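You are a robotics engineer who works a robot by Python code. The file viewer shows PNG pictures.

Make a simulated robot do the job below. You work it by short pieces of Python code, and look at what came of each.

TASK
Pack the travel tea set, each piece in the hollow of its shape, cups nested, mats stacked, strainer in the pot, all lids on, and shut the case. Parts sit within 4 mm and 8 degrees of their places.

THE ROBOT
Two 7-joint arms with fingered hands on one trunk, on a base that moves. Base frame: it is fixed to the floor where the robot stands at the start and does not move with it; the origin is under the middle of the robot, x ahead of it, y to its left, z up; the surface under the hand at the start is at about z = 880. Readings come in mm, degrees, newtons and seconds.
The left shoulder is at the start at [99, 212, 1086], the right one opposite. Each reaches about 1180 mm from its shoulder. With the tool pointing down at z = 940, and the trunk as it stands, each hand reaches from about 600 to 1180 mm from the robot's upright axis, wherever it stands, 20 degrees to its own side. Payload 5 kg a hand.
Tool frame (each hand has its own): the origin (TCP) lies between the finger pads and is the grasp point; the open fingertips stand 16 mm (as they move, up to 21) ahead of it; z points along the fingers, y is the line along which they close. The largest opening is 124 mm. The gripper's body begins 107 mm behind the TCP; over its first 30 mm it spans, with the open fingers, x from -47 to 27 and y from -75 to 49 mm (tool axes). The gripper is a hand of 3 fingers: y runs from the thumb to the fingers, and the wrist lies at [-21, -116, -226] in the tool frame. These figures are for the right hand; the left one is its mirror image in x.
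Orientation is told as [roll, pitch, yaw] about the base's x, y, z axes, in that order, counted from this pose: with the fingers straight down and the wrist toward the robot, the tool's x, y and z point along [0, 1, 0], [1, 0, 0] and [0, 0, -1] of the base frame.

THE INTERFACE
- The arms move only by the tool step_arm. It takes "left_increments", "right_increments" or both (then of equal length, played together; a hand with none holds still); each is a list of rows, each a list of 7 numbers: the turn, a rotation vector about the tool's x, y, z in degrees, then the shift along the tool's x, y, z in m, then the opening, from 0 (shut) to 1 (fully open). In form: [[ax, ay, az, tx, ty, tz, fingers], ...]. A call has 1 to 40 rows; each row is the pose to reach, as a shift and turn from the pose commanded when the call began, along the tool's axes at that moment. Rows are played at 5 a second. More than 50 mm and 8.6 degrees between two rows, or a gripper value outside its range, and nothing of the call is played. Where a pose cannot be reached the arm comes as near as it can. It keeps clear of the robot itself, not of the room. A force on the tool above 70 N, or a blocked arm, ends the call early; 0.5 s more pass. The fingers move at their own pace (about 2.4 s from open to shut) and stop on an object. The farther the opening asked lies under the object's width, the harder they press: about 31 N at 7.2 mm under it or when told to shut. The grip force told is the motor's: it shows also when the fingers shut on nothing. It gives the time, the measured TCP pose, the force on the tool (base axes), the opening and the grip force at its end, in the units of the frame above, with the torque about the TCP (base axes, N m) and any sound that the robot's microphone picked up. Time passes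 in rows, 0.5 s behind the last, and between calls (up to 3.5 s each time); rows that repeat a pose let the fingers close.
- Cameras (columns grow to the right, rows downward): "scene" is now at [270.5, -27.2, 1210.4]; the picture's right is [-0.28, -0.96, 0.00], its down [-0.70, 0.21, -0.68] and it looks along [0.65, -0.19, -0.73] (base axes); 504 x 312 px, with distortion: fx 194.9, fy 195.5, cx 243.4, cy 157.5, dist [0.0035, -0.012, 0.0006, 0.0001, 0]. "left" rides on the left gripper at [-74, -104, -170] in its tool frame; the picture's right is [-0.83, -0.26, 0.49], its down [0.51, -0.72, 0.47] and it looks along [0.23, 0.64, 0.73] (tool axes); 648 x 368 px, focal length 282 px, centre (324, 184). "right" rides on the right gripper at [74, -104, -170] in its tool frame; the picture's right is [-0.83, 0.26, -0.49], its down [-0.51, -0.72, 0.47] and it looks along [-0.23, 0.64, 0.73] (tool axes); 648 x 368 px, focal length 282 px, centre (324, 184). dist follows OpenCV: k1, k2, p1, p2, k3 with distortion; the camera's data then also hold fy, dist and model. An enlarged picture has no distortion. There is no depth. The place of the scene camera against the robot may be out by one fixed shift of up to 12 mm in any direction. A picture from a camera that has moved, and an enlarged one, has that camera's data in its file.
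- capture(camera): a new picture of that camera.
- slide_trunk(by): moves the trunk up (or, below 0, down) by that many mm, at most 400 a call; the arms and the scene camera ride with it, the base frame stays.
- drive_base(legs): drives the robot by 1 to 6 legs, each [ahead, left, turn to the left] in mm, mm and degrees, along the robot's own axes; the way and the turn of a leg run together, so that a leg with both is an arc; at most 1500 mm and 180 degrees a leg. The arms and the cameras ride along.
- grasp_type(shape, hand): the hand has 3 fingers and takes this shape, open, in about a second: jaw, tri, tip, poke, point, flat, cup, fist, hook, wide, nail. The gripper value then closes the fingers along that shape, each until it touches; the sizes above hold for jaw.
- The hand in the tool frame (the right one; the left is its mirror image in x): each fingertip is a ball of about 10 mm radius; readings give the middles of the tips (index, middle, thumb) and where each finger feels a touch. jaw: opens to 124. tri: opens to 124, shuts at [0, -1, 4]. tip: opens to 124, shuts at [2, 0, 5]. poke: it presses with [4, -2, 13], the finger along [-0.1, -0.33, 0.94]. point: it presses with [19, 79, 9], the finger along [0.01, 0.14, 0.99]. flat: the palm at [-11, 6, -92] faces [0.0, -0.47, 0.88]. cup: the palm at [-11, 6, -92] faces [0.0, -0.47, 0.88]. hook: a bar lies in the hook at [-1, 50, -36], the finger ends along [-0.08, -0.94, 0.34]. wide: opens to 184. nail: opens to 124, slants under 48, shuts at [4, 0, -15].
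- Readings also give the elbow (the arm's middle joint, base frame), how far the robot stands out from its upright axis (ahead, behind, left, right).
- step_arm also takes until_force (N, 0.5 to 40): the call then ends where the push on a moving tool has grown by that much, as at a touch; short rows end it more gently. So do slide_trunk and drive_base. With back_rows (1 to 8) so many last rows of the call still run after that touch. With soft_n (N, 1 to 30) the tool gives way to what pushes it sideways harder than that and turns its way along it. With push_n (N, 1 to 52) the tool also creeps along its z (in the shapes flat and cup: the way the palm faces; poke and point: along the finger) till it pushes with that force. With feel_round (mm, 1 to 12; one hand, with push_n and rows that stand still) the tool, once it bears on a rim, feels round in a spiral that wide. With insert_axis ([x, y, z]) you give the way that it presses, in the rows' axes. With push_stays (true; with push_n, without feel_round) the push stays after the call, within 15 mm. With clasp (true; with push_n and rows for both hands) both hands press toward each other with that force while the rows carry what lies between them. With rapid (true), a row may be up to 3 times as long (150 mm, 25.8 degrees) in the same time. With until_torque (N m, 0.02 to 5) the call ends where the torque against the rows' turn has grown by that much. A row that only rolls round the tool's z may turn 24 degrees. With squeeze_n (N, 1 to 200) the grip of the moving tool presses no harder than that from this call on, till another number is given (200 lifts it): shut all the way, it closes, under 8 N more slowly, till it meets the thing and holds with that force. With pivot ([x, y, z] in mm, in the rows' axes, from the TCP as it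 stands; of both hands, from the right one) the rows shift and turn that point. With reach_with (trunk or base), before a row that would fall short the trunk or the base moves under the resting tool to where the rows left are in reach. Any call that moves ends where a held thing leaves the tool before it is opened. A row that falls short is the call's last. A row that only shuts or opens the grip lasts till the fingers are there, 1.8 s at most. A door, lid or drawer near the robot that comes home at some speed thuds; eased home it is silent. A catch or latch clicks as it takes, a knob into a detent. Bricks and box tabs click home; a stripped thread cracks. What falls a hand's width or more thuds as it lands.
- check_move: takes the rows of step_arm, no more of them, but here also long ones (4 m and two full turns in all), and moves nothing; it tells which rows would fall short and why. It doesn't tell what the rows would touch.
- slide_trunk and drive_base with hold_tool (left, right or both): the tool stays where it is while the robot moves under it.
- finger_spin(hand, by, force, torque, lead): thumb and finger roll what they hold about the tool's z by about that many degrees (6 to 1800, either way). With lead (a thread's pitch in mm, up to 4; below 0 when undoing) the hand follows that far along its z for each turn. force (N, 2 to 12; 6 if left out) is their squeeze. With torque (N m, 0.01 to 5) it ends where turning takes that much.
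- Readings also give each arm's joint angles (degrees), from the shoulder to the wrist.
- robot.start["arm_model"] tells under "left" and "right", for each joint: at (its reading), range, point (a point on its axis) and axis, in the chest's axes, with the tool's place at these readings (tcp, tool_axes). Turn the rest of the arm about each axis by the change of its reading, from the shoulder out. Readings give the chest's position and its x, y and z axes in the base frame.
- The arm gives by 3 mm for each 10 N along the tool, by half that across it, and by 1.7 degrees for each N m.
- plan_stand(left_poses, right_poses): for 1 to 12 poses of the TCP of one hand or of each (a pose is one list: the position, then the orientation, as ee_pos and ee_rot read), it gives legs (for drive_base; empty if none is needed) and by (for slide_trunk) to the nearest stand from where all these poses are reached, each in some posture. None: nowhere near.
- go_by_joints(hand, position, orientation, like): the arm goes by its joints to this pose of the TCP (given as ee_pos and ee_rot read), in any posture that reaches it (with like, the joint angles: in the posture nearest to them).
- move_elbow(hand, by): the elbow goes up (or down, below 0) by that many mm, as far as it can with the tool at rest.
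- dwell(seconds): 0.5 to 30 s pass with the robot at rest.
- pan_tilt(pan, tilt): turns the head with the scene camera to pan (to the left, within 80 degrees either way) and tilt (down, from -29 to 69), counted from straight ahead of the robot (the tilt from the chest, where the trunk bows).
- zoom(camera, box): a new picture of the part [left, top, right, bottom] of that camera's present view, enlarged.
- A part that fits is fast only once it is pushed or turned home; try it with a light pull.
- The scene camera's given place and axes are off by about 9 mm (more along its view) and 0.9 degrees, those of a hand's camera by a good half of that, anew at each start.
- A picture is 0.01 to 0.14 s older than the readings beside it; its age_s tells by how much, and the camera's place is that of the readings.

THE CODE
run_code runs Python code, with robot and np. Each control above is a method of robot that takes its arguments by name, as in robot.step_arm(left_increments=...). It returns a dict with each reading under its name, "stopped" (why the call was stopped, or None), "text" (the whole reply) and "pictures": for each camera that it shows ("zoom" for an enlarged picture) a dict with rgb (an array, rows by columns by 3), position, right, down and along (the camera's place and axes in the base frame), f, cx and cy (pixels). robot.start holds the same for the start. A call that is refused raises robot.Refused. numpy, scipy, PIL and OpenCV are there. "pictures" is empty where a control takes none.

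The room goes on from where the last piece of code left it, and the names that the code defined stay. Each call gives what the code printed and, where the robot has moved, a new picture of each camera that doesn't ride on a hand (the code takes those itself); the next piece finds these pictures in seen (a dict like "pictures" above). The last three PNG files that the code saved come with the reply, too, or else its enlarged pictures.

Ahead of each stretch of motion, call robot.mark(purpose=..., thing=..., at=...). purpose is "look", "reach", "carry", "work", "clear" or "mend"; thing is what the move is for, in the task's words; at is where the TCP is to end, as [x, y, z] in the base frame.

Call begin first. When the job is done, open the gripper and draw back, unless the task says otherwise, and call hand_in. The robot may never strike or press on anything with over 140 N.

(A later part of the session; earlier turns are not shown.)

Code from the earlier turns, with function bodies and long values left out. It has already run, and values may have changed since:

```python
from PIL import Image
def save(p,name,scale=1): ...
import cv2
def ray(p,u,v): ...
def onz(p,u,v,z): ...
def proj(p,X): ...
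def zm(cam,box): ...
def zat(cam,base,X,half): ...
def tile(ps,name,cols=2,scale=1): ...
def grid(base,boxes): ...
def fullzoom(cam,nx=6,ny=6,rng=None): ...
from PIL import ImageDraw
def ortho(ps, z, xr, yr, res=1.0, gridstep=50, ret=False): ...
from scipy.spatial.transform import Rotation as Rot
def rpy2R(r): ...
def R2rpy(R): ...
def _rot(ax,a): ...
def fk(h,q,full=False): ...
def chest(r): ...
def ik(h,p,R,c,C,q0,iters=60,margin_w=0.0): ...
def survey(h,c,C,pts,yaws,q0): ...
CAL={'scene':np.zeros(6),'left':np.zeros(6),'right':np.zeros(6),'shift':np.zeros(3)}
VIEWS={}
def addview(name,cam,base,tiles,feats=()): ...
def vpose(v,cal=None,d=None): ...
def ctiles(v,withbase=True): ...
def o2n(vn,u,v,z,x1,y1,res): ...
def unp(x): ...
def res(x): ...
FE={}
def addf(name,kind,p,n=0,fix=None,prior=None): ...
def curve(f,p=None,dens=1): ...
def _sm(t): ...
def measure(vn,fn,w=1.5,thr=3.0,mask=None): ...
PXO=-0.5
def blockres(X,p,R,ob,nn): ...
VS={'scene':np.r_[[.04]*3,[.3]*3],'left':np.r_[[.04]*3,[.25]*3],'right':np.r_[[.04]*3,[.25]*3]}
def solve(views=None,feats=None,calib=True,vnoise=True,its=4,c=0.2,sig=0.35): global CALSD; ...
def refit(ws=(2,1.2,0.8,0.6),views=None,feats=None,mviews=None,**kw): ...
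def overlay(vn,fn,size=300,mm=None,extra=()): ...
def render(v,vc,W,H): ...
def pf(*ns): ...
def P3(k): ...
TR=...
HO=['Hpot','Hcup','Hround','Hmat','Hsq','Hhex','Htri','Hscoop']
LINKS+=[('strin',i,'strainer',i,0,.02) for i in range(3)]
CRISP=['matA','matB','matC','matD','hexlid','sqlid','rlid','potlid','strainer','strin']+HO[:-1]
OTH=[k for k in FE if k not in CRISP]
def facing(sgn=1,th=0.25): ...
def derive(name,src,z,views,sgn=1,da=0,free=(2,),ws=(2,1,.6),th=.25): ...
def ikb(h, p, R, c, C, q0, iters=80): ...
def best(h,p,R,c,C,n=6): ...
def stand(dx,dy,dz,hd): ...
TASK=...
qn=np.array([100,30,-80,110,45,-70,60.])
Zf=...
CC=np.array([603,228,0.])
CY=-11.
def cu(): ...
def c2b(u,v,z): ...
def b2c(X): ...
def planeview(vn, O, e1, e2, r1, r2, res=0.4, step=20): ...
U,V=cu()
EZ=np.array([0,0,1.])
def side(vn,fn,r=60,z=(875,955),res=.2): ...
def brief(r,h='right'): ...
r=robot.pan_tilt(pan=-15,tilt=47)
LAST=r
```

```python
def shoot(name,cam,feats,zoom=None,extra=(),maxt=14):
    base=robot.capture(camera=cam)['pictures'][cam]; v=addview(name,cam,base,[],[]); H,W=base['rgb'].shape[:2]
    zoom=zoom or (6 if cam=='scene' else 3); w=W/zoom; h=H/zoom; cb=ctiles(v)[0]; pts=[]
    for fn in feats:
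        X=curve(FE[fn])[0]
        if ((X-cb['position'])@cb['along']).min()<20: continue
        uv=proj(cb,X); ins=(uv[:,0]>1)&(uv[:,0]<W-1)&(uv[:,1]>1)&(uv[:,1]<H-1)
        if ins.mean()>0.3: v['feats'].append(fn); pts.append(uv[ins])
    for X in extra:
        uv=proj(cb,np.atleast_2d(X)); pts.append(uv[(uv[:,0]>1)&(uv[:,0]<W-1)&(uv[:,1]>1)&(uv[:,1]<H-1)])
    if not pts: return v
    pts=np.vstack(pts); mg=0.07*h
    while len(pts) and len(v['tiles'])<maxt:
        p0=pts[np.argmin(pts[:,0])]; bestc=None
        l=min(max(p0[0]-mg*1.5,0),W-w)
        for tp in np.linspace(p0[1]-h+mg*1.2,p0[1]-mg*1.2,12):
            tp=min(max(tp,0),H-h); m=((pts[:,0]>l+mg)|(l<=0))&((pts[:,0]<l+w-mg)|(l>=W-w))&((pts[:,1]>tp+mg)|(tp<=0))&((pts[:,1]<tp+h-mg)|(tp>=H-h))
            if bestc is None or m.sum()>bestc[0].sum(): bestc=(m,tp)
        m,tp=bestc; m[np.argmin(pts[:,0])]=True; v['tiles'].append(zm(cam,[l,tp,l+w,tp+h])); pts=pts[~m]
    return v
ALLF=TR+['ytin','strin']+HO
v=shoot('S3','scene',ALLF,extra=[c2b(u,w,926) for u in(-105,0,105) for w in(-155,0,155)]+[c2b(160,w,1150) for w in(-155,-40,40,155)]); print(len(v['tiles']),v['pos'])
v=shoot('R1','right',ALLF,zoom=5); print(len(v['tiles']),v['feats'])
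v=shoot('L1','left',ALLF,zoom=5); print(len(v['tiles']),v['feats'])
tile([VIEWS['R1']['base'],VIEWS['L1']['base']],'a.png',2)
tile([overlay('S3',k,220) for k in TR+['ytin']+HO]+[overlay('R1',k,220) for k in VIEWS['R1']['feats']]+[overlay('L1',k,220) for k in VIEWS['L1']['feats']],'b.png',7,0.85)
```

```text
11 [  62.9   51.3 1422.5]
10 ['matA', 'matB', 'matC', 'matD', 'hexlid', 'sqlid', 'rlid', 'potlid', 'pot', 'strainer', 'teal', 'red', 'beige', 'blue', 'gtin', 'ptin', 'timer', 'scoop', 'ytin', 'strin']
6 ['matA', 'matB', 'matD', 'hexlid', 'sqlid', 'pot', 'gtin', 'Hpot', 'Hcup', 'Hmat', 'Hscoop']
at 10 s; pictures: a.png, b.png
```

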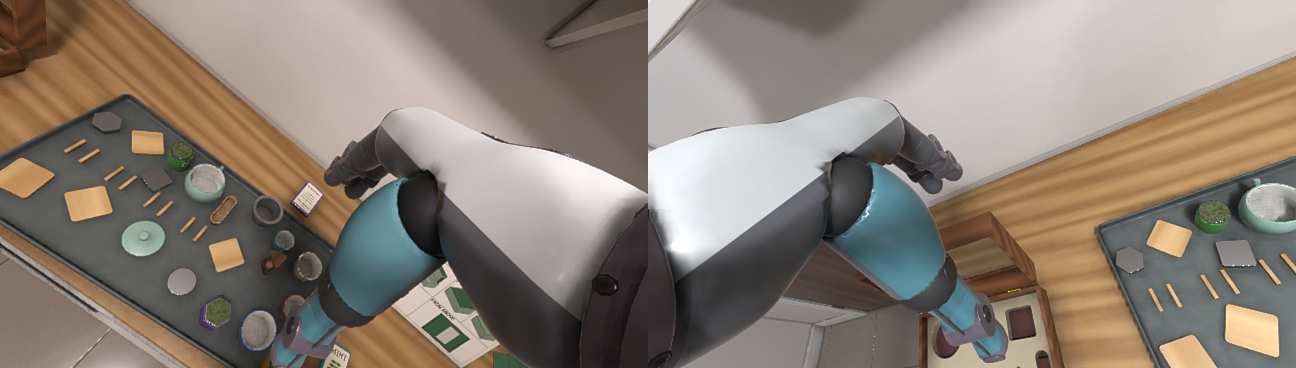

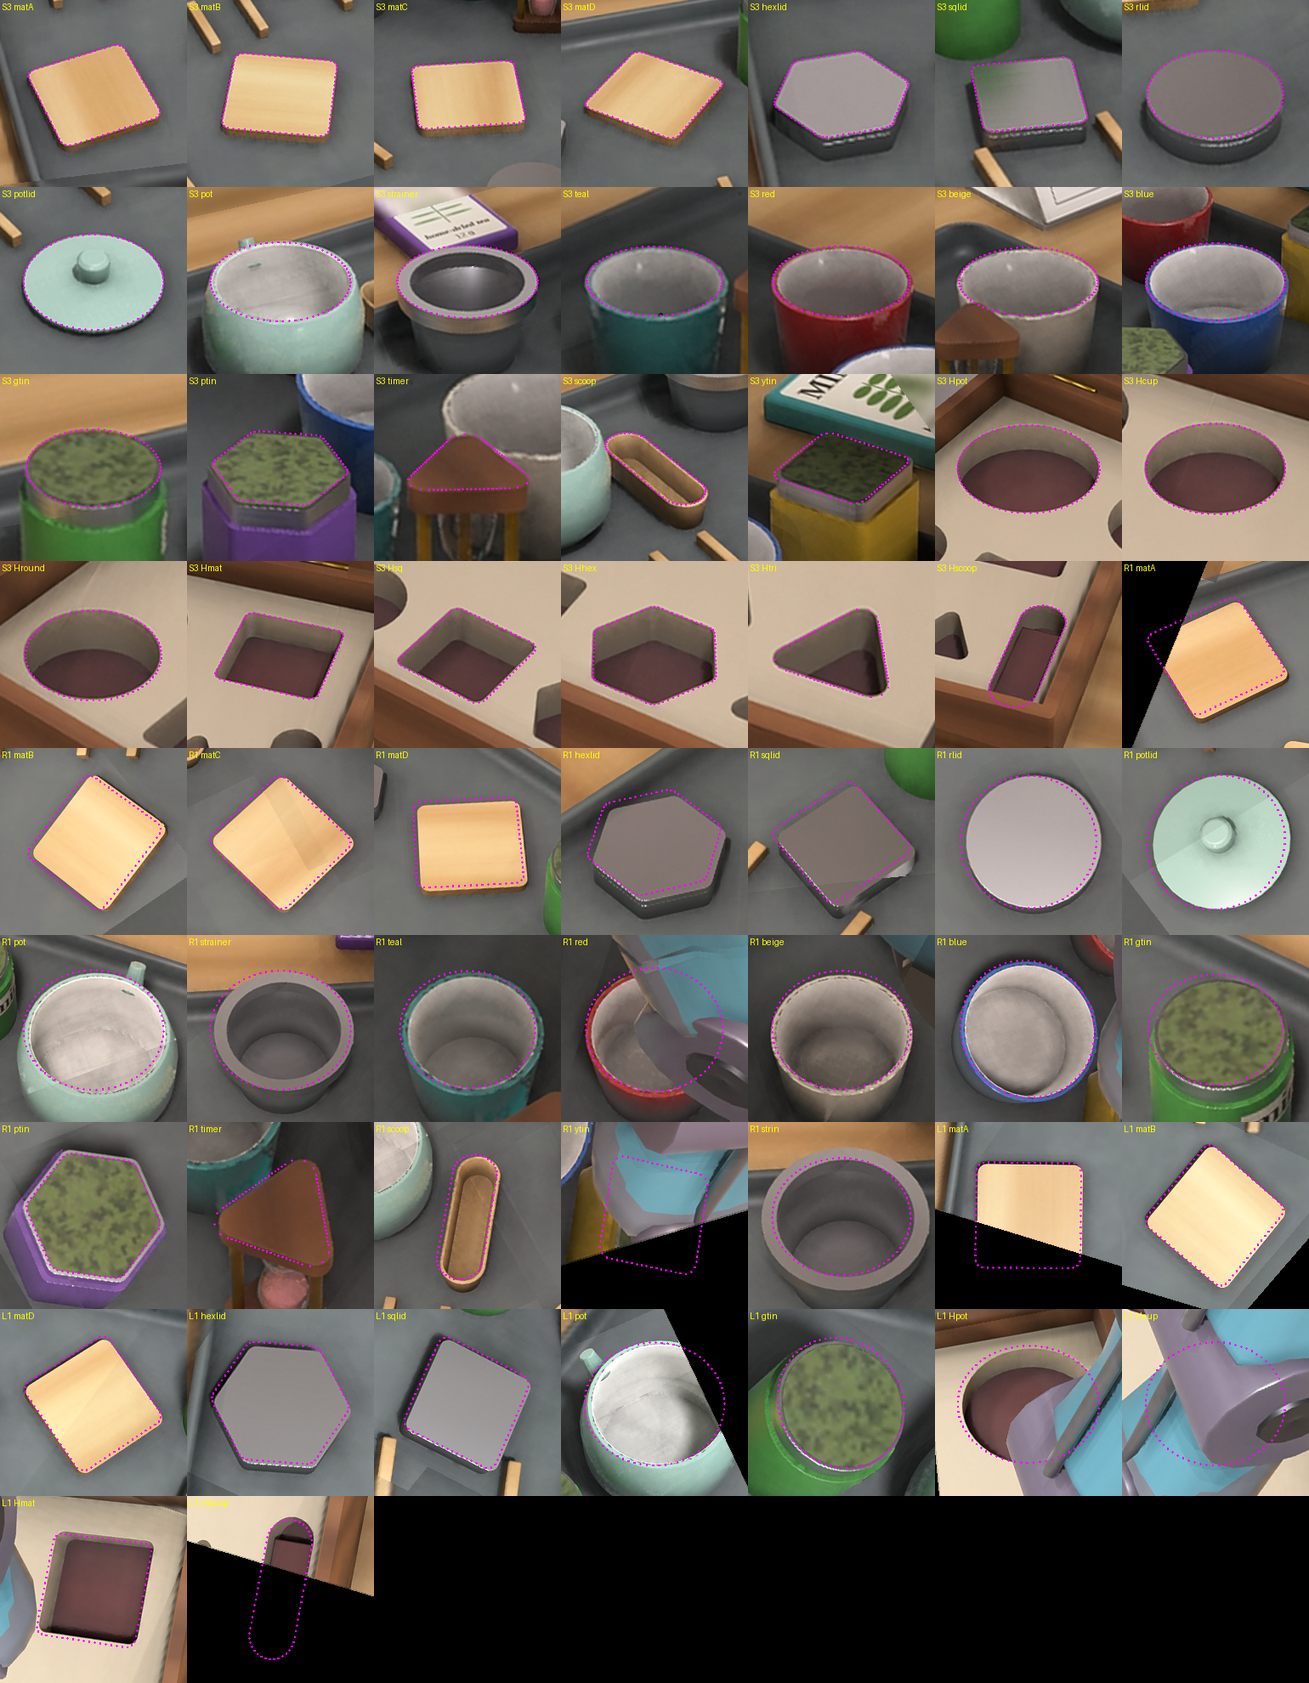

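```python
for k in('red','ytin'): VIEWS['R1']['feats'].remove(k)
for k in('Hpot','Hcup','Hscoop','pot'): VIEWS['L1']['feats'].remove(k)
for k in('matAb','matCb','hexlidb','sqlidb','gsh','gb','psh','pb','Hmatb','Hcupb','Hsqb','blueb','tealb','strb','strfl','timb','timu','scb'): FE.pop(k,None)
st=refit(ws=(4,3,2,1.2),feats=CRISP,mviews=['S3','R1','L1'])
st=refit(ws=(.8,.6),feats=CRISP)
def pcal():
    for i,k in enumerate(('scene','left','right','shift')): print(k,CAL[k].round(2),CALSD[6*i:6*i+6].round(2))
def pst(st,views=None):
    for vn in (views or VIEWS): print(vn,VIEWS[vn]['d'].round(2),' '.join('%s:%d/%.2f'%(f,a,b) for (v,f),(a,b) in st.items() if v==vn))
pcal(); pst(st)
FE['ytin']['prior']={}; LINKS+=[('ytin',2,'gtin',2,0,.1),('ptin',2,'gtin',2,0,.1)]+[(k,2,'teal',2,0,.3) for k in('red','beige','blue')]
FE['Hscoop']['p'][2]=FE['Hpot']['p'][2]; FE['Hscoop']['p'][:2]=FE['Htri']['p'][:2]+[-6.8,-50.3]
st2=refit(ws=(3,2,1.2,.8),feats=OTH,calib=False,vnoise=False)
pf()
```

```text
scene [-0.14  0.54 -0.24 -8.54 -1.5  11.93] [0.03 0.06 0.06 0.35 1.98 1.88]
left [ 0.28 -0.2   0.09  4.6   3.23 -3.55] [0.09 0.08 0.08 1.61 1.64 1.77]
right [-0.08  0.08 -0.14  1.25 -4.59 -4.55] [0.05 0.06 0.07 1.61 1.59 1.77]
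shift [ 8.3   1.99 -6.33] [1.7  1.64 2.93]
S0 [ 0.01  0.    0.01 -0.03  0.24 -0.17] matA:72/0.03 matB:72/0.05 matC:72/0.08 matD:72/0.05 hexlid:78/0.04 sqlid:71/0.09 rlid:72/0.10 potlid:72/0.06 strainer:71/0.05 Hpot:72/0.14 Hcup:72/0.11 Hround:25/0.06 Hmat:72/0.09 Hsq:72/0.03 Hhex:78/0.04 Htri:69/0.05 strin:72/0.04
S1 [-0.01  0.02 -0.   -0.05 -0.06 -0.16] matA:66/0.03 matB:72/0.04 matC:72/0.06 matD:71/0.10 hexlid:78/0.06 sqlid:65/0.04 rlid:72/0.07 potlid:62/0.03 strainer:71/0.06 strin:72/0.04
S2 [ 0.02  0.01 -0.   -0.07  0.11  0.02] Hpot:69/0.08 Hcup:72/0.04 Hround:72/0.05 Hmat:66/0.04 Hsq:65/0.04 Hhex:63/0.04 Htri:69/0.02
R0 [-0.04  0.03 -0.02 -0.09  0.14  0.37] matC:70/0.01 rlid:50/0.09 strainer:66/0.03 sqlid:52/0.04 matD:41/0.05 strin:72/0.04
L0 [-0.   -0.   -0.01 -0.05 -0.05 -0.09] matD:72/0.03 hexlid:53/0.05
S3 [-0.03 -0.02 -0.01  0.11 -0.29  0.33] matA:72/0.05 matB:72/0.10 matC:72/0.05 matD:72/0.06 hexlid:78/0.05 sqlid:72/0.07 rlid:72/0.05 potlid:72/0.09 strainer:72/0.09 strin:72/0.09 Hpot:72/0.07 Hcup:72/0.10 Hround:72/0.06 Hmat:72/0.05 Hsq:72/0.04 Hhex:78/0.05 Htri:69/0.06
R1 [ 0.04 -0.03  0.02  0.1  -0.18 -0.39] matA:59/0.02 matB:72/0.02 matC:72/0.02 matD:72/0.03 hexlid:78/0.05 sqlid:72/0.04 rlid:72/0.05 potlid:72/0.05 strainer:72/0.04 strin:72/0.04
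L1 [ 0.01 -0.    0.01  0.08  0.07  0.08] matA:42/0.05 matB:72/0.02 matD:72/0.02 hexlid:78/0.05 sqlid:72/0.06 Hmat:72/0.02
matA      [ 487.  -112.3  889.8   29.    -0.7    5.2] [1.6 1.5 1.7 0.  0.1 0.1]
matB      [ 496.5 -214.3  889.8   29.   -40.2    5.2] [1.6 1.5 1.7 0.  0.1 0.1]
matC      [ 524.7 -472.4  889.8   29.    45.6    5.2] [1.7 1.6 1.7 0.  0.1 0.1]
matD      [ 665.2 -208.   889.8   29.    35.4    5.2] [1.6 1.6 1.7 0.  0.1 0.1]
hexlid    [ 657.7 -125.3  895.9   23.1   -3.3    4.8] [1.6 1.6 1.7 0.  0.2 0.4]
sqlid     [ 597.  -272.6  895.7   21.6  -24.1    4.4] [1.6 1.5 1.7 0.  0.1 0.2]
rlid      [ 441.9 -424.6  895.6   23.4] [1.7 1.6 1.7 0. ]
potlid    [ 483.4 -324.6  888.8   33.8] [1.6 1.5 1.7 0. ]
pot       [ 634.2 -356.9  934.5   34.3] [0.1 0.1 0.1 0. ]
strainer  [ 643.6 -502.3  928.9   35.4] [1.7 1.6 1.7 0. ]
teal      [ 598.5 -567.6  923.3   22.5] [0.1 0.1 0.1 0. ]
red       [ 477.2 -641.7  923.3   26.2] [0.1 0.3 0.2 0.1]
beige     [ 572.4 -641.8  923.7   30.4] [0.1 0.1 0.1 0. ]
blue      [ 414.4 -586.8  923.2   33. ] [0.1 0.1 0.1 0. ]
gtin      [ 661.1 -282.7  935.7   21.1] [0. 0. 0. 0.]
ptin      [ 413.  -504.7  935.7   19.5   -6.4    4.6] [0.  0.1 0.1 0.  0.4 0.7]
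ytin      [ 379.4 -646.9  935.7   19.    -9.2    4.5] [0.1 0.2 0.1 0.1 0.4 0.6]
timer     [ 541.3 -561.3  951.6   12.1    8.9    5.3] [0.  0.  0.  0.  0.2 0.1]
scoop     [ 605.7 -419.1  901.4   12.1   -7.1   27. ] [0.1 0.  0.  0.  0.1 0.1]
Hpot      [668.5 309.4 905.6  41.5] [1.8 1.6 1.7 0.1]
Hcup      [650.5 217.2 905.6  33. ] [1.7 1.6 1.7 0. ]
Hround    [577.9 345.3 905.6  24.1] [1.8 1.6 1.7 0. ]
Hmat      [633.1 127.  905.5  30.  -11.    5.3] [1.7 1.6 1.7 0.  0.1 0.3]
Hsq       [566.1 284.5 905.6  22.  -11.    4.3] [1.7 1.6 1.7 0.  0.2 0.3]
Hhex      [553.9 221.8 905.6  23.6 -10.9   4.7] [1.7 1.6 1.7 0.  0.3 0.6]
Htri      [542.9 164.9 905.6  13.1 169.    5.2] [1.7 1.6 1.7 0.  0.2 0.1]
Hscoop    [536.1 114.4 905.6  13.2 -11.   26.1] [0.1 0.  0.  0.  0.  0. ]
strin     [ 643.6 -502.3  928.9   29. ] [1.7 1.6 1.7 0. ]
at 10 s; pictures: none, as the robot has not moved
```

```python
CC=np.array([608.2,227.3,0.])
def cur(h='right'): return np.array(LAST[h+'_ee_pos'],float),rpy2R(LAST[h+'_ee_rot'])
OPEN={'left':124.,'right':124.}
def Y(yaw,roll=0,pitch=0): return Rot.from_euler('z',yaw,degrees=True).as_matrix()@rpy2R([roll,pitch,0])
def traj(h,wps,vmax=44,wmax=7.8,acc=14,blend=40,vend=0,omax=10.):
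    # wps: (pos,R,opening mm); None keeps the last. Rounded corners, smooth speed.
    p,R=cur(h); P=[p];Rs=[R];O=[OPEN[h]]
    for a,b,o in wps:
        P.append(P[-1] if a is None else np.array(a,float)); Rs.append(Rs[-1] if b is None else b); O.append(O[-1] if o is None else o)
    rv=[np.zeros(3)]
    for i in range(1,len(Rs)): rv.append(Rot.from_matrix(Rs[i]@Rs[0].T).as_rotvec(degrees=True))
    K=np.c_[np.array(P),np.array(rv),O]
    def ln(d): return np.max([np.linalg.norm(d[...,:3],axis=-1),np.linalg.norm(d[...,3:6],axis=-1)*vmax/wmax,np.abs(d[...,6])*vmax/omax*.999],axis=0)
    pts=[K[0]]
    for i in range(1,len(K)-1):
        a,b=K[i-1]-K[i],K[i+1]-K[i]; la,lb=np.linalg.norm(a[:3])+1e-6,np.linalg.norm(b[:3])+1e-6; bl=blend[i-1] if hasattr(blend,'__len__') else blend
        A=K[i]+a*min(.5 if i>1 else .9,bl/la); B=K[i]+b*min(.5 if i<len(K)-2 else .9,bl/lb)
        for t in np.linspace(0,1,16): pts.append((1-t)**2*A+2*t*(1-t)*K[i]+t*t*B)
    pts.append(K[-1]); pts=np.array(pts); s=np.r_[0,np.cumsum(ln(np.diff(pts,axis=0))+1e-9)]; L=s[-1]
    n=1
    while True:
        k=np.arange(n); vv=np.minimum(vmax,np.minimum(acc*(k+.7),vend+acc*.75*(n-k-.5)))
        if vv.sum()>=L: break
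        n+=1
    ss=np.cumsum(vv)/vv.sum()*L; Q=np.array([np.interp(ss,s,pts[:,j]) for j in range(7)]).T
    return [(q[:3],Rot.from_rotvec(q[3:6],degrees=True).as_matrix()@Rs[0],q[6]) for q in Q]
def rows(h,T):
    p,R=cur(h); return [[*map(float,Rot.from_matrix(R.T@r).as_rotvec(degrees=True)),*map(float,R.T@(q-p)/1000),float(np.clip(o/124,0,1))] for q,r,o in T]
LOG=[]
def play(T=None,TL=None,quiet=False,**kw):
    global LAST
    n=max(len(T or []),len(TL or [])); a={}
    if T: T=T+[T[-1]]*(n-len(T)); a['right_increments']=rows('right',T)
    if TL: TL=TL+[TL[-1]]*(n-len(TL)); a['left_increments']=rows('left',TL)
    r=robot.step_arm(**a,**kw); LAST=r
    for h,t in(('right',T),('left',TL)):
        if t:
            OPEN[h]=t[-1][2]; LOG.append((r[h+'_gripper_width'],r[h+'_shape'],r[h+'_fingertips']))
            if not quiet: brief(r,h); p,R=cur(h); print('   rows',n,'off target',(p-t[-1][0]).round(2),Rot.from_matrix(R@t[-1][1].T).as_rotvec(degrees=True).round(2))
    return r
def check(T=None,TL=None):
    n=max(len(T or []),len(TL or [])); a={}
    if T: a['right_increments']=rows('right',T+[T[-1]]*(n-len(T)))
    if TL: a['left_increments']=rows('left',TL+[TL[-1]]*(n-len(TL)))
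    r=robot.check_move(**a); print(n,'rows:',r['text']); return r
def mark(purpose,thing,at): robot.mark(purpose=purpose,thing=thing,at=[float(round(x,1)) for x in at])
def handcam(h,p,R):
    s=1 if h=='right' else -1
    rt=np.array([-.83,.26*s,-.49*s]);dn=np.array([-.51*s,-.72,.47]);al=np.array([-.23*s,.64,.73])
    return dict(position=p+R@[74*s,-104,-170],right=R@rt,down=R@dn,along=R@al,f=282,cx=324,cy=184)
for P,y in [([650,600,1080],-60),([640,580,1130],-65),([660,570,1150],-70)]:
    c=handcam('left',np.array(P),Y(y)); print(P,y,c['position'].round(),proj(c,np.array([FE[k]['p'][:3] for k in HO])).round().tolist())
TL=traj('left',[([620,450,1330],Y(-50),None),([640,580,1130],Y(-65),None)],blend=150)
tp=FE['teal']['p']; T=traj('right',[([tp[0],tp[1],1030],Y(-55),66)])
check(T,TL)
```

```text
[650, 600, 1080] -60 [ 534.  653. 1250.] [[396.0, 107.0], [409.0, 66.0], [455.0, 112.0], [421.0, 30.0], [463.0, 80.0], [470.0, 49.0], [476.0, 24.0], [479.0, 5.0]]
[640, 580, 1130] -65 [ 529.  643. 1300.] [[385.0, 139.0], [394.0, 100.0], [439.0, 144.0], [402.0, 66.0], [443.0, 113.0], [447.0, 85.0], [451.0, 62.0], [452.0, 43.0]]
[660, 570, 1150] -70 [ 555.  642. 1320.] [[387.0, 151.0], [392.0, 112.0], [441.0, 152.0], [396.0, 79.0], [442.0, 123.0], [443.0, 96.0], [444.0, 73.0], [443.0, 56.0]]
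19 rows: every row is in reach
left fingertips at the last pose, as now bent (base frame): [[662.0, 512.0, 1126.0], [685.0, 521.0, 1125.0], [610.0, 645.0, 1128.0]]
right fingertips at the last pose, as now bent (base frame): [[647.0, -622.0, 1027.0], [628.0, -637.0, 1026.0], [558.0, -510.0, 1028.0]]
at 10 s; pictures: scene
```

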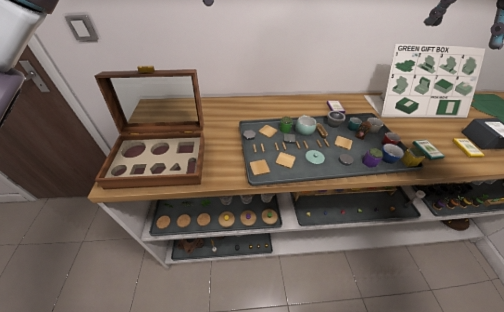

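```python
mark('reach','smallest cup',T[-1][0])
play(T,TL)
v=shoot('R2','right',ALLF,zoom=3,maxt=8); print(v['feats'])
v=shoot('L2','left',ALLF,zoom=5,extra=[c2b(u,w,926) for u in(-105,0,105) for w in(-155,0,155)]); print(v['feats'])
sb=robot.capture(camera='scene')['pictures']['scene']
tile([VIEWS['R2']['base'],VIEWS['L2']['base'],zat('scene',sb,T[-1][0]+[0,0,40],50)],'a.png',2)
tile([overlay(vn,k,220) for vn in('R2','L2') for k in VIEWS[vn]['feats']],'b.png',7,0.85)
```

```text
t 14.6 stopped: None | pos [599.2, -570.0, 1030.6] rot [0.1, 0.1, -55.1] F [-0.4, 0.2, 0.3] T [0.02, -0.01, 0.01] w 66.0 g 0.0
   tips [[7.5, 42.0, 5.1], [-15.6, 41.7, 4.0], [-0.1, -43.7, 4.2]] q [-19.8, 123.0, 16.1, 91.0, 73.1, -52.8, 90.9]
    {"left joints allow a turn about the tool's z of": [50.0, -240.0], "right joints allow a turn about the tool's z of": [140.0, -170.0]}
   rows 19 off target [ 0.7  -2.39  0.6 ] [ 0.14 -0.02 -0.1 ]
t 14.6 stopped: None | pos [640.0, 580.6, 1129.9] rot [-0.1, -0.2, -65.2] F [0.0, 0.3, 0.1] T [-0.01, -0.02, -0.01] w 123.8 g 0.0
   tips [[-9.8, 71.3, 3.4], [16.2, 72.0, 4.6], [0.0, -72.2, 1.8]] q [93.3, 55.6, -44.2, 65.6, 99.6, -92.4, -57.2]
    {"left joints allow a turn about the tool's z of": [50.0, -240.0], "right joints allow a turn about the tool's z of": [140.0, -170.0]}
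   rows 19 off target [ 0.   0.6 -0.1] [-0.22  0.01 -0.2 ]
['strainer', 'teal', 'red', 'beige', 'timer', 'scoop', 'strin']
['matD', 'hexlid', 'Hpot', 'Hcup', 'Hround', 'Hmat', 'Hsq', 'Hhex', 'Htri', 'Hscoop']
at 15 s; pictures: scene, a.png, b.png
```

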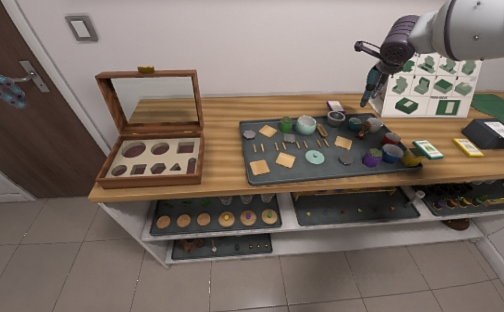

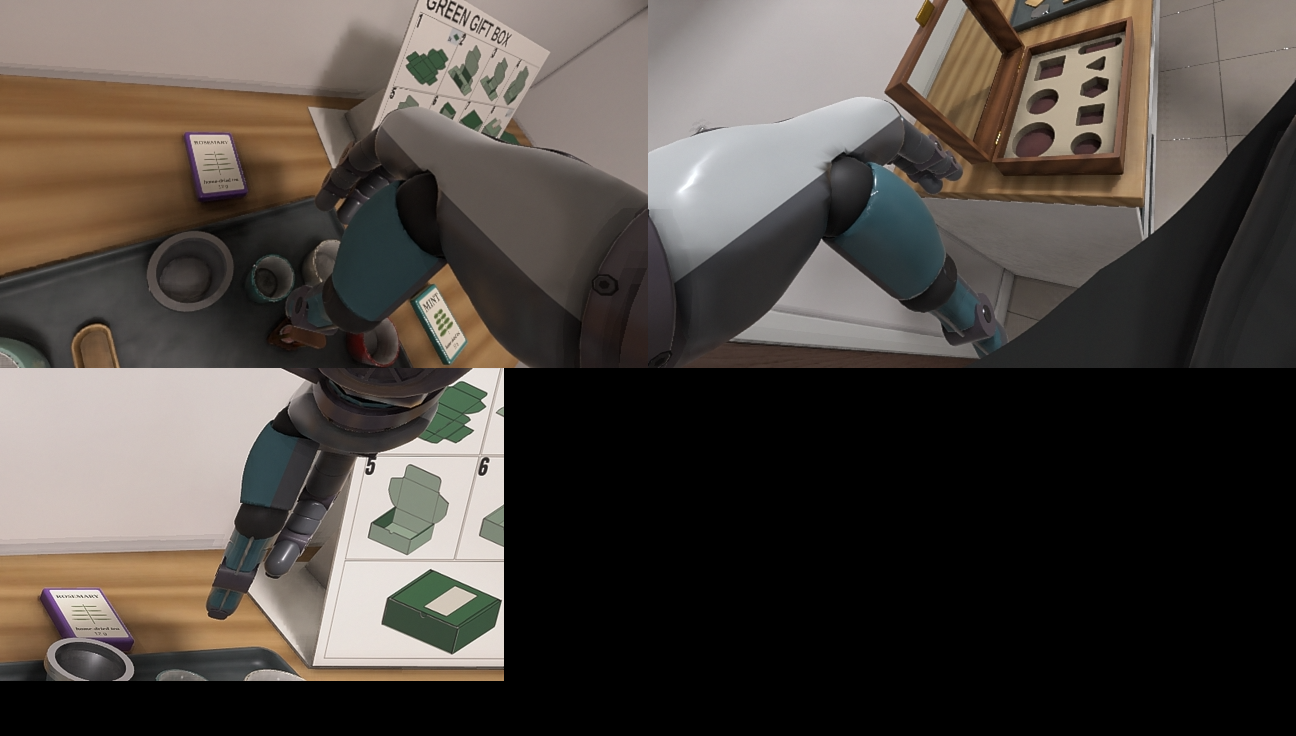

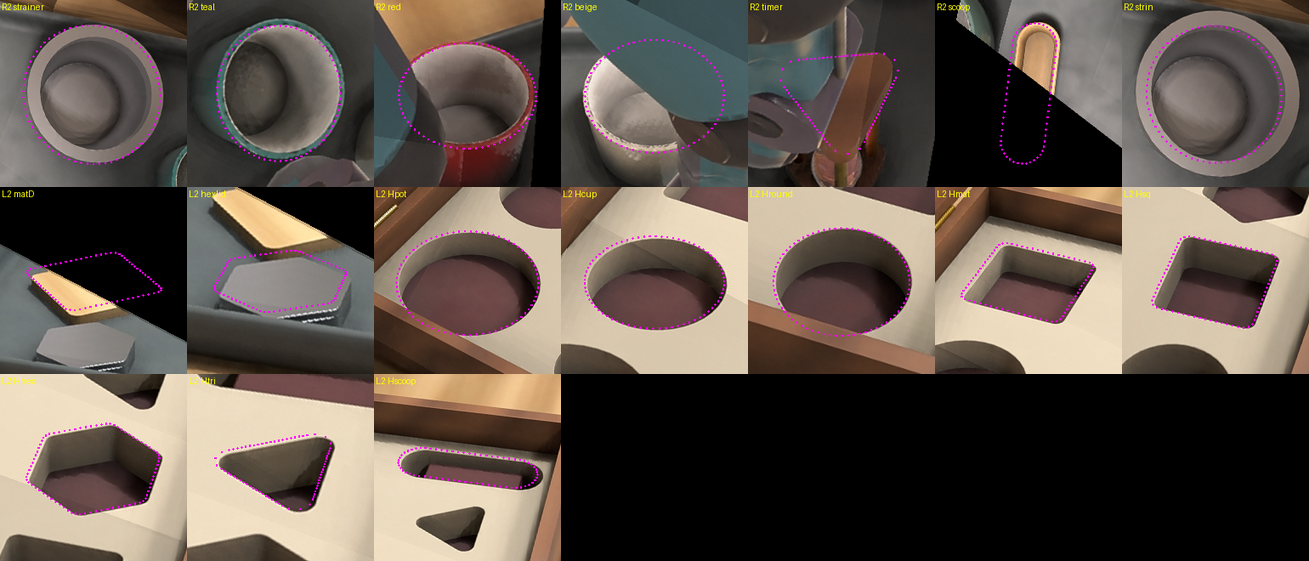

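```python
VIEWS['R2']['feats']=['strainer','strin','teal']; VIEWS['L2']['feats']=['hexlid']+HO
FE['Hscoop']['mask']={'*':FE['Hscoop']['mask']['*'],'L2':lambda X,N,p:np.ones(len(X),bool)}; FE['Hscoop']['fix']=[]; CRISP.append('Hscoop'); OTH.remove('Hscoop'); LINKS.append(('Hscoop',4,'Hmat',4,0,.05))
st=refit(ws=(3,2,1.2),feats=CRISP,mviews=['R2','L2'])
st=refit(ws=(.8,.6),feats=CRISP)
pcal(); pst(st)
st2=refit(ws=(2,1.2,.8),feats=OTH,calib=False,vnoise=False)
pf()
print(VIEWS['R2']['pos'],cur()[0]+cur()[1]@[74,-104,-170])
```

```text
scene [-0.13  0.54 -0.23 -8.58 -1.04 12.39] [0.03 0.03 0.03 0.33 1.94 1.84]
left [ 0.42 -0.4   0.02  6.72  4.51 -6.1 ] [0.04 0.04 0.04 0.92 0.88 1.26]
right [-0.09  0.1  -0.14  2.33 -3.14 -5.58] [0.05 0.05 0.04 0.91 0.87 1.24]
shift [ 6.69  0.94 -5.53] [0.58 0.6  2.87]
S0 [ 0.01 -0.    0.01  0.    0.21 -0.08] matA:72/0.03 matB:72/0.05 matC:72/0.09 matD:72/0.05 hexlid:78/0.04 sqlid:71/0.09 rlid:72/0.10 potlid:72/0.06 strainer:72/0.06 Hpot:72/0.15 Hcup:71/0.10 Hround:25/0.05 Hmat:72/0.10 Hsq:72/0.03 Hhex:78/0.03 Htri:69/0.03 strin:72/0.04 Hscoop:21/0.06
S1 [-0.01  0.01  0.   -0.05 -0.05 -0.1 ] matA:66/0.03 matB:72/0.04 matC:72/0.06 matD:71/0.10 hexlid:78/0.06 sqlid:65/0.04 rlid:72/0.06 potlid:62/0.04 strainer:71/0.05 strin:72/0.04
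S2 [ 0.03  0.01 -0.   -0.07  0.13  0.06] Hpot:69/0.09 Hcup:72/0.04 Hround:72/0.05 Hmat:66/0.05 Hsq:65/0.05 Hhex:63/0.05 Htri:69/0.03 Hscoop:40/0.03
R0 [-0.05  0.04 -0.02 -0.15  0.2   0.58] matC:70/0.02 rlid:50/0.08 strainer:66/0.04 sqlid:52/0.05 matD:41/0.05 strin:72/0.06
L0 [ 0.02 -0.   -0.01 -0.08 -0.13 -0.06] matD:72/0.02 hexlid:53/0.04
S3 [-0.03 -0.02 -0.01  0.07 -0.29  0.14] matA:72/0.05 matB:72/0.10 matC:72/0.06 matD:72/0.06 hexlid:78/0.06 sqlid:72/0.07 rlid:72/0.05 potlid:72/0.09 strainer:72/0.08 strin:72/0.09 Hpot:72/0.07 Hcup:72/0.08 Hround:72/0.06 Hmat:72/0.04 Hsq:72/0.04 Hhex:78/0.05 Htri:69/0.07 Hscoop:40/0.05
R1 [ 0.04 -0.04  0.02  0.04 -0.14 -0.38] matA:59/0.02 matB:72/0.02 matC:72/0.02 matD:72/0.02 hexlid:78/0.06 sqlid:71/0.04 rlid:72/0.05 potlid:72/0.04 strainer:72/0.05 strin:72/0.03
L1 [-0.01  0.06  0.05  0.17  0.19  0.06] matA:42/0.02 matB:72/0.02 matD:72/0.02 hexlid:78/0.04 sqlid:72/0.06 Hmat:72/0.03
R2 [ 0.01  0.    0.    0.12 -0.09 -0.23] strainer:72/0.07 strin:72/0.03
L2 [-0.   -0.07 -0.05 -0.04 -0.02 -0.03] hexlid:78/0.07 Hpot:64/0.05 Hcup:72/0.05 Hround:60/0.03 Hmat:72/0.03 Hsq:72/0.03 Hhex:78/0.04 Htri:69/0.04 Hscoop:64/0.05
matA      [ 485.7 -113.4  889.6   29.    -0.7    5.2] [0.4 0.4 1.6 0.  0.1 0.1]
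matB      [ 495.2 -215.5  889.6   29.   -40.2    5.2] [0.4 0.4 1.6 0.  0.1 0.1]
matC      [ 523.4 -473.9  889.6   29.    45.6    5.2] [0.4 0.4 1.6 0.  0.1 0.1]
matD      [ 664.2 -209.2  889.6   29.    35.4    5.2] [0.4 0.3 1.6 0.  0.1 0.1]
hexlid    [ 656.6 -126.5  895.7   23.1   -3.3    4.8] [0.4 0.3 1.6 0.  0.2 0.4]
sqlid     [ 595.9 -273.9  895.5   21.6  -24.1    4.4] [0.4 0.3 1.6 0.  0.1 0.2]
rlid      [ 440.6 -426.1  895.5   23.4] [0.4 0.4 1.6 0. ]
potlid    [ 482.2 -325.9  888.6   33.9] [0.4 0.4 1.6 0. ]
pot       [ 632.7 -357.9  934.8   34.3] [0.1 0.1 0.1 0. ]
strainer  [ 642.6 -503.9  928.8   35.4] [0.4 0.4 1.6 0. ]
teal      [ 598.  -567.2  923.6   22.6] [0.1 0.1 0.1 0. ]
red       [ 476.  -643.2  923.3   26.1] [0.1 0.3 0.2 0.1]
beige     [ 571.2 -643.5  923.6   30.5] [0.1 0.1 0.1 0. ]
blue      [ 414.2 -587.3  923.4   33.1] [0.1 0.1 0.1 0. ]
gtin      [ 659.7 -283.3  936.1   20.5] [0.1 0.  0.1 0. ]
ptin      [ 411.5 -505.2  936.1   19.4   -6.6    4.4] [0.  0.1 0.1 0.  0.4 0.6]
ytin      [ 377.8 -647.6  936.1   19.    -9.2    4.9] [0.1 0.2 0.1 0.1 0.4 0.6]
timer     [ 540.1 -562.9  951.5   12.1    8.9    5.3] [0.  0.  0.  0.  0.2 0.1]
scoop     [ 605.6 -420.7  901.3   12.2   -7.1   26. ] [0.1 0.  0.1 0.  0.1 0.1]
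Hpot      [667.3 308.6 905.5  41.6] [0.4 0.4 1.6 0. ]
Hcup      [649.4 216.4 905.5  33.1] [0.4 0.4 1.6 0. ]
Hround    [576.6 344.6 905.5  24.1] [0.4 0.4 1.6 0. ]
Hmat      [631.9 126.1 905.5  30.  -11.    5.3] [0.4 0.4 1.6 0.  0.1 0.2]
Hsq       [564.8 283.7 905.5  22.1 -11.    4.3] [0.4 0.4 1.6 0.  0.2 0.2]
Hhex      [552.7 221.  905.5  23.6 -11.    4.8] [0.4 0.4 1.6 0.  0.2 0.5]
Htri      [541.6 164.  905.5  13.1 169.    5.2] [0.4 0.4 1.6 0.  0.2 0.1]
Hscoop    [533.8 113.7 905.5  13.3 -11.   27. ] [0.4 0.4 1.6 0.  0.1 0.1]
strin     [ 642.6 -503.9  928.8   29. ] [0.4 0.4 1.6 0. ]
[ 598.9 -442.3 1200.5] [ 600.31461005 -442.77889203 1200.9101504 ]
at 15 s; pictures: none, as the robot has not moved
```

```python
r=robot.capture(camera='right'); print(r['text'], r.keys()); print({k:v for k,v in r['pictures']['right'].items() if k!='rgb'})
def inmount(vn,p,rot):
    R=rpy2R(rot); v=VIEWS[vn]; print(vn,(R.T@(v['pos']-np.array(p))).round(2),Rot.from_matrix(R.T@v['R']).as_rotvec(degrees=True).round(2))
inmount('R0',[554.9,-580.9,1110.0],[0,0,0]); inmount('R1',[408.8,-504.5,1308.6],[0.1,-0.1,0.2]); inmount('R2',LAST['right_ee_pos'],LAST['right_ee_rot'])
inmount('L0',[743.6,-73.8,1149.7],[-.1,0,0]); inmount('L1',[598.1,3.5,1349.3],[-0.1,0.2,0.2]); inmount('L2',LAST['left_ee_pos'],LAST['left_ee_rot'])
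print(LAST['chest position'],LAST['robot x, y, heading'],LAST['pictures'].keys())
for k,p in LAST['pictures'].items(): print(k,p['position'],p['along'])
print(robot.check_move(right_increments=[[0,0,0,0,0,0,66/124]])['text'])
```

```text
taken dict_keys(['stopped', 'text', 'taken', 'pictures'])
{'position': array([ 598.9, -442.3, 1200.5]), 'right': array([-0.5306, -0.691 ,  0.4909]), 'down': array([-0.8288,  0.3015, -0.4714]), 'along': array([ 0.1778, -0.657 , -0.7326]), 'f': 281.9, 'cx': 324.0, 'cy': 184.0, 'age_s': 0.049}
R0 [  73.5 -102.8 -169.9] [-31.72  48.89 144.14]
R1 [  73.75 -101.95 -169.45] [-31.99  48.81 144.1 ]
R2 [  73.11 -105.2  -169.59] [-31.8   48.9  144.09]
L0 [ -73.6  -102.6  -170.57] [ -31.88  -48.82 -144.21]
L1 [ -73.14 -103.65 -171.31] [ -31.8   -48.96 -144.14]
L2 [ -72.26 -102.82 -171.93] [ -31.74  -48.83 -144.28]
[-106.8, 76.1, 1292.6] [-148.7, 76.8, 0.2] dict_keys([])
every row is in reach
right fingertips at the last pose, as now bent (base frame): [[630.0, -599.0, 1026.0], [611.0, -612.0, 1026.0], [574.0, -533.0, 1026.0]]
at 15 s; pictures: scene
```

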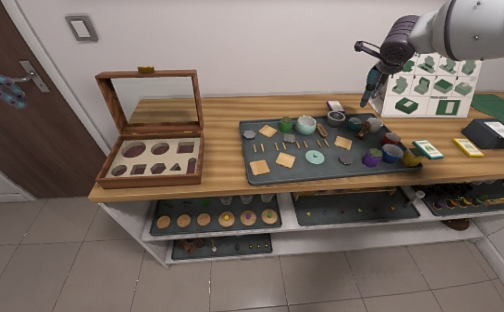

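```python
for sr,stn in[(.1,.8),(.2,1.5)]:
    for k in VS: VS[k]=np.r_[[sr]*3,[stn]*3]
    st=solve(None,CRISP,c=.12,its=5); print('prior',sr,stn); pcal()
    for vn,v in VIEWS.items(): print(vn,v['d'].round(2), round(np.median([b for (a,f),(n,b) in st.items() if a==vn]),3))
    pf('matA','strainer','Hpot')
```

```text
prior 0.1 0.8
scene [-0.12  0.58 -0.21 -8.5  -0.51 12.89] [0.05 0.07 0.07 0.78 2.48 2.42]
left [ 0.41 -0.35  0.04  6.33  4.14 -5.29] [0.08 0.08 0.08 1.19 1.17 1.52]
right [-0.11  0.08 -0.11  2.42 -3.2  -5.06] [0.09 0.09 0.08 1.21 1.15 1.46]
shift [ 7.27  1.03 -5.21] [1.28 1.31 3.43]
S0 [ 0.02 -0.01  0.02  0.05  0.2  -0.06] 0.053
S1 [-0.02  0.02 -0.   -0.1  -0.16 -0.17] 0.049
S2 [ 0.06  0.03 -0.01 -0.17  0.51  0.13] 0.04
R0 [-0.05  0.03 -0.02 -0.07  0.28  0.8 ] 0.034
L0 [ 0.01  0.02 -0.01  0.05 -0.23 -0.3 ] 0.025
S3 [-0.05 -0.02 -0.01 -0.11 -0.57  0.26] 0.067
R1 [ 0.03 -0.02  0.01  0.02 -0.29 -0.42] 0.03
L1 [0.01 0.08 0.05 0.33 0.38 0.13] 0.024
R2 [ 0.01  0.    0.    0.23 -0.22 -0.58] 0.03
L2 [ 0.01 -0.13 -0.03  0.07  0.14 -0.03] 0.037
matA      [ 486.2 -113.6  889.3   29.    -0.7    5.2] [0.8 0.8 1.7 0.  0.1 0.1]
strainer  [ 642.7 -504.1  928.5   35.4] [0.9 0.9 1.7 0. ]
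Hpot      [668.  308.2 905.2  41.5] [0.9 0.9 1.7 0.1]
prior 0.2 1.5
scene [-0.12  0.59 -0.19 -7.95 -0.29 13.17] [0.1  0.12 0.12 1.34 2.65 2.73]
left [ 0.37 -0.28  0.05  5.72  3.52 -4.31] [0.13 0.14 0.13 1.51 1.47 1.85]
right [-0.12  0.08 -0.08  2.2  -3.22 -4.58] [0.14 0.14 0.14 1.57 1.48 1.73]
shift [ 7.93  1.42 -4.99] [1.94 1.93 3.58]
S0 [ 0.01 -0.    0.02 -0.05  0.14  0.03] 0.052
S1 [-0.03  0.03 -0.01 -0.39 -0.34  0.01] 0.051
S2 [ 0.07  0.05 -0.02 -0.3   0.89 -0.02] 0.035
R0 [-0.07  0.03 -0.03  0.1   0.05  0.71] 0.03
L0 [ 0.    0.05 -0.01  0.32 -0.17 -0.46] 0.027
S3 [-0.06 -0.01 -0.01 -0.38 -0.73  0.58] 0.066
R1 [ 0.02 -0.01 -0.    0.12 -0.59 -0.41] 0.031
L1 [ 0.05  0.06  0.05  0.79  0.65 -0.06] 0.024
R2 [ 0.01  0.    0.    0.33 -0.27 -0.95] 0.027
L2 [ 0.07 -0.19 -0.02  0.31  0.39 -0.09] 0.035
matA      [ 486.6 -113.7  889.4   29.    -0.8    5.2] [1.2 1.2 1.7 0.1 0.1 0.1]
strainer  [ 642.9 -504.1  928.5   35.4] [1.4 1.3 1.7 0.1]
Hpot      [668.5 307.6 905.2  41.5] [1.3 1.3 1.7 0.1]
at 15 s; pictures: none, as the robot has not moved
```

```python
for k in VS: VS[k]=np.r_[[.06]*3,[.5]*3]
st=solve(None,CRISP,c=.12,its=5)
MT={'right':(np.array([73.6,-103.6,-170.2]),Rot.from_rotvec([-31.82,48.87,144.15],degrees=True).as_matrix()),'left':(np.array([-73.6,-103.6,-170.2]),Rot.from_rotvec([-31.82,-48.87,-144.15],degrees=True).as_matrix())}
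def tcpof(vn):
    v=VIEWS[vn]; Rc=v['R']@Rot.from_rotvec(np.radians(v['d'][:3])).as_matrix(); pc=v['pos']+v['R']@v['d'][3:]
    t,M=MT[v['cam']]; R=Rc@M.T; return pc-R@t,R
EST={'right':tcpof('R2'),'left':tcpof('L2')}
def cur(h='right'): return EST[h]
def fix(vn):
    h=VIEWS[vn]['cam']; p,R=tcpof(vn); print('fix',vn,p.round(2),R2rpy(R).round(2),'was off by',(p-EST[h][0]).round(2),Rot.from_matrix(R@EST[h][1].T).as_rotvec(degrees=True).round(2)); EST[h]=(p,R)
def sensed(h='right'):
    b=robot.capture(camera=h)['pictures'][h]; Rc=Rot.from_matrix(np.array([b['right'],b['down'],b['along']]).T).as_matrix(); t,M=MT[h]; R=Rc@M.T; p=b['position']-R@t
    p2=np.array(LAST[h+'_ee_pos']); R2=rpy2R(LAST[h+'_ee_rot']); return .65*p+.35*p2,Rot.from_matrix([R,R2]).mean([.65,.35]).as_matrix()
def brief(r,h='right'):
    print('t',r['time'],'stopped:',r['stopped'],'| pos',r[h+'_ee_pos'],'rot',r[h+'_ee_rot'],'F',r[h+'_ft_force'],'T',r[h+'_wrist_torque'],'w',r[h+'_gripper_width'],'g',r[h+'_grasp_force'])
    print('   tips',r[h+'_fingertips'],'q',r[h+'_joint angles'])
    known={'stopped','text','time','pictures','trunk travel left (down, up)','robot x, y, heading','stands out','chest position','chest axes','head pan, tilt'}|{a+b for a in('left','right') for b in('_ee_pos','_ee_rot','_ft_force','_wrist_torque','_gripper_width','_grasp_force','_shape','_fingertips','_joint angles','_elbow')}
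    ex={k:v for k,v in r.items() if k not in known and 'joints allow' not in k}
    if ex: print('   ',ex)
def play(T=None,TL=None,quiet=False,**kw):
    global LAST
    n=max(len(T or []),len(TL or [])); a={}
    if T: T=T+[T[-1]]*(n-len(T)); a['right_increments']=rows('right',T)
    if TL: TL=TL+[TL[-1]]*(n-len(TL)); a['left_increments']=rows('left',TL)
    r=robot.step_arm(**a,**kw); LAST=r
    for h,t in(('right',T),('left',TL)):
        if t:
            OPEN[h]=t[-1][2]; LOG.append((r[h+'_gripper_width'],r[h+'_shape'],r[h+'_fingertips'])); p,R=sensed(h); e=p-t[-1][0]
            if not quiet: brief(r,h); print('   rows',n,'sensed',p.round(1),'off target',e.round(1),Rot.from_matrix(R@t[-1][1].T).as_rotvec(degrees=True).round(2))
            EST[h]=(t[-1][0].copy(),t[-1][1]) if (r['stopped'] is None and np.linalg.norm(e)<3 and 'push_n' not in kw) else (p,R)
    return r
def grip(o=0,n=1,**kw):
    p,R=cur(); return play([(p,R,o)]*n,**kw)
print(EST['right'][0],R2rpy(EST['right'][1]))
for k,rr in(('teal',21.2),('red',24.8),('beige',28.6),('blue',32),('pot',33.3)): FE[k]['p'][3]=rr
FE['teal']['p'][:2]=[597.4,-568.6]
st2=refit(ws=(.7,.5,.4),feats=['teal','red','beige','blue','pot'],calib=False,vnoise=False); pf('teal','red','beige','blue','pot'); pst(st2)
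tile([overlay(vn,k,330) for vn,k in[('R2','teal'),('R1','teal'),('R2','red'),('S1','red'),('R1','beige'),('R1','blue'),('R0','pot'),('R1','pot')]],'a.png',4)
```

```text
[ 598.02882213 -568.95641873 1030.53612174] [  0.09644977   0.07032614 -55.03997641]
teal      [ 598.1 -568.6  923.6   21.4] [0.  0.  0.1 0. ]
red       [ 475.5 -644.2  923.4   24.9] [0.1 0.3 0.1 0. ]
beige     [ 571.9 -644.3  923.6   29.5] [0.1 0.1 0.1 0.1]
blue      [ 414.1 -588.6  923.5   31.9] [0.  0.1 0.1 0. ]
pot       [ 633.1 -358.2  934.5   34.2] [0.1 0.1 0.1 0. ]
S0 [ 0.02 -0.01  0.01  0.04  0.22 -0.06] pot:72/0.26 teal:63/0.36 red:72/0.09 beige:60/0.21 blue:72/0.12
S1 [-0.02  0.02  0.   -0.07 -0.09 -0.15] pot:71/0.23 teal:58/0.55 red:70/0.16 beige:67/0.23 blue:69/0.15
S2 [ 0.04  0.02 -0.01 -0.11  0.29  0.12] 
R0 [-0.05  0.03 -0.02 -0.14  0.31  0.77] pot:64/0.38 teal:72/0.04
L0 [ 0.01  0.01 -0.01 -0.06 -0.23 -0.17] 
S3 [-0.04 -0.02 -0.01  0.   -0.44  0.16] pot:70/0.43 teal:68/0.58 red:70/0.08 beige:72/0.27 blue:65/0.15
R1 [ 0.04 -0.03  0.01  0.01 -0.21 -0.44] pot:68/0.41 teal:72/0.05 beige:65/0.38 blue:72/0.05
L1 [0.   0.07 0.05 0.25 0.31 0.11] 
R2 [ 0.01  0.    0.    0.2  -0.18 -0.42] teal:72/0.12
L2 [-0.01 -0.09 -0.04 -0.01  0.04 -0.03]
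at 15 s; pictures: a.png
```

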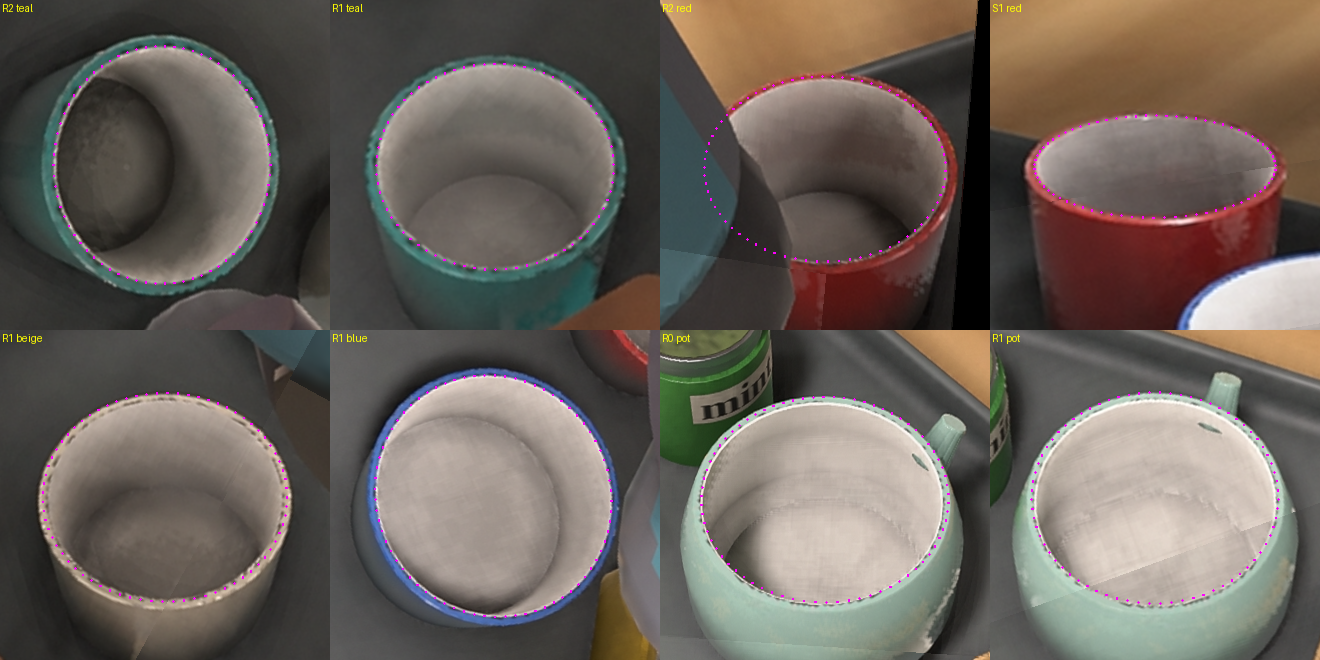

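```python
def tcp_for(c,R,off=(-4,0),z=None):
    p=np.array([c[0],c[1],0.])-R@[off[0],off[1],0]; p[2]=z; return p
R=Y(-55); g=tcp_for(FE['teal']['p'],R,z=921.5)
mark('reach','smallest cup',g)
play(traj('right',[(g,R,None)],vmax=35))
grip(0,2,squeeze_n=10)
print(LAST['text'])
v=shoot('R3','right',['teal','strainer','strin'],zoom=3)
sb=robot.capture(camera='scene')['pictures']['scene']
tile([v['base'],zat('scene',sb,g+[0,0,10],42),overlay('R3','teal',368,mm=60)],'a.png',2)
```

```text
t 16.1 stopped: None | pos [602.8, -566.8, 920.7] rot [0.0, 0.2, -55.1] F [-0.8, -0.5, -0.7] T [0.0, 0.01, -0.01] w 66.1 g 0.1
   tips [[7.5, 42.0, 5.1], [-15.6, 41.7, 4.0], [-0.1, -43.7, 4.2]] q [-33.1, 124.9, 18.2, 87.9, 66.5, -46.1, 100.5]
   rows 6 sensed [ 604.  -567.1  920.7] off target [ 2.6 -0.8 -0.8] [ 0.08  0.07 -0.03]
t 18.0 stopped: None | pos [603.0, -566.9, 920.8] rot [-0.4, -0.3, -55.0] F [0.3, 0.1, -0.9] T [-0.01, -0.04, 0.01] w 36.1 g 7.2
   tips [[7.4, 25.0, 5.3], [-15.9, 27.2, 5.1], [0.4, -31.9, 4.9]] q [-33.2, 125.1, 18.2, 88.0, 66.1, -46.4, 100.8]
    {'left_mean force': [-0.16, -0.2, -0.01], 'right_mean force': [0.06, 0.11, 0.15], 'right_touch': [[5.8, 18.1, 4.3], [-12.7, 19.9, 3.9], [-3.5, -23.7, 3.5]]}
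   rows 2 sensed [ 603.1 -567.2  920.4] off target [ 1.7 -0.9 -1.1] [-0.39  0.19 -0.04]
time: 18.0
left_ee_pos: [639.9, 580.4, 1130.1]
left_ee_rot: [-0.1, -0.2, -65.2]
left_ft_force: [-0.4, 1.1, -0.4]
left_mean force: [-0.16, -0.2, -0.01]
left_wrist_torque: [0.0, 0.03, 0.02]
left_gripper_width: 123.8
left_grasp_force: 0.1
left_shape: jaw
left_fingertips: [[-9.8, 71.3, 3.4], [16.2, 72.0, 4.6], [0.0, -72.2, 1.8]]
left_joint angles: [93.3, 55.6, -44.2, 65.6, 99.6, -92.5, -57.2]
left_elbow: [192.3, 668.9, 1211.1]
right_ee_pos: [603.0, -566.9, 920.8]
right_ee_rot: [-0.4, -0.3, -55.0]
right_ft_force: [0.3, 0.1, -0.9]
right_mean force: [0.06, 0.11, 0.15]
right_wrist_torque: [-0.01, -0.04, 0.01]
right_gripper_width: 36.1
right_grasp_force: 7.2
right_shape: jaw
right_fingertips: [[7.4, 25.0, 5.3], [-15.9, 27.2, 5.1], [0.4, -31.9, 4.9]]
right_touch: [[5.8, 18.1, 4.3], [-12.7, 19.9, 3.9], [-3.5, -23.7, 3.5]]
right_joint angles: [-33.2, 125.1, 18.2, 88.0, 66.1, -46.4, 100.8]
right_elbow: [169.9, -522.2, 1413.2]
right joints allow a turn about the tool's z of: [120.0, -40.0]
trunk travel left (down, up): [-474.0, 90.0]
robot x, y, heading: [-148.7, 76.8, 0.2]
stands out: [854.0, 260.0, 722.0, 722.0]
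chest position: [-106.5, 76.0, 1292.6]
chest axes: [[0.9206, 0.0022, -0.3906], [-0.0024, 1.0, 0.0], [0.3906, 0.0009, 0.9206]]
head pan, tilt: [-14.9, 47.1]
at 18 s; pictures: scene, a.png
```

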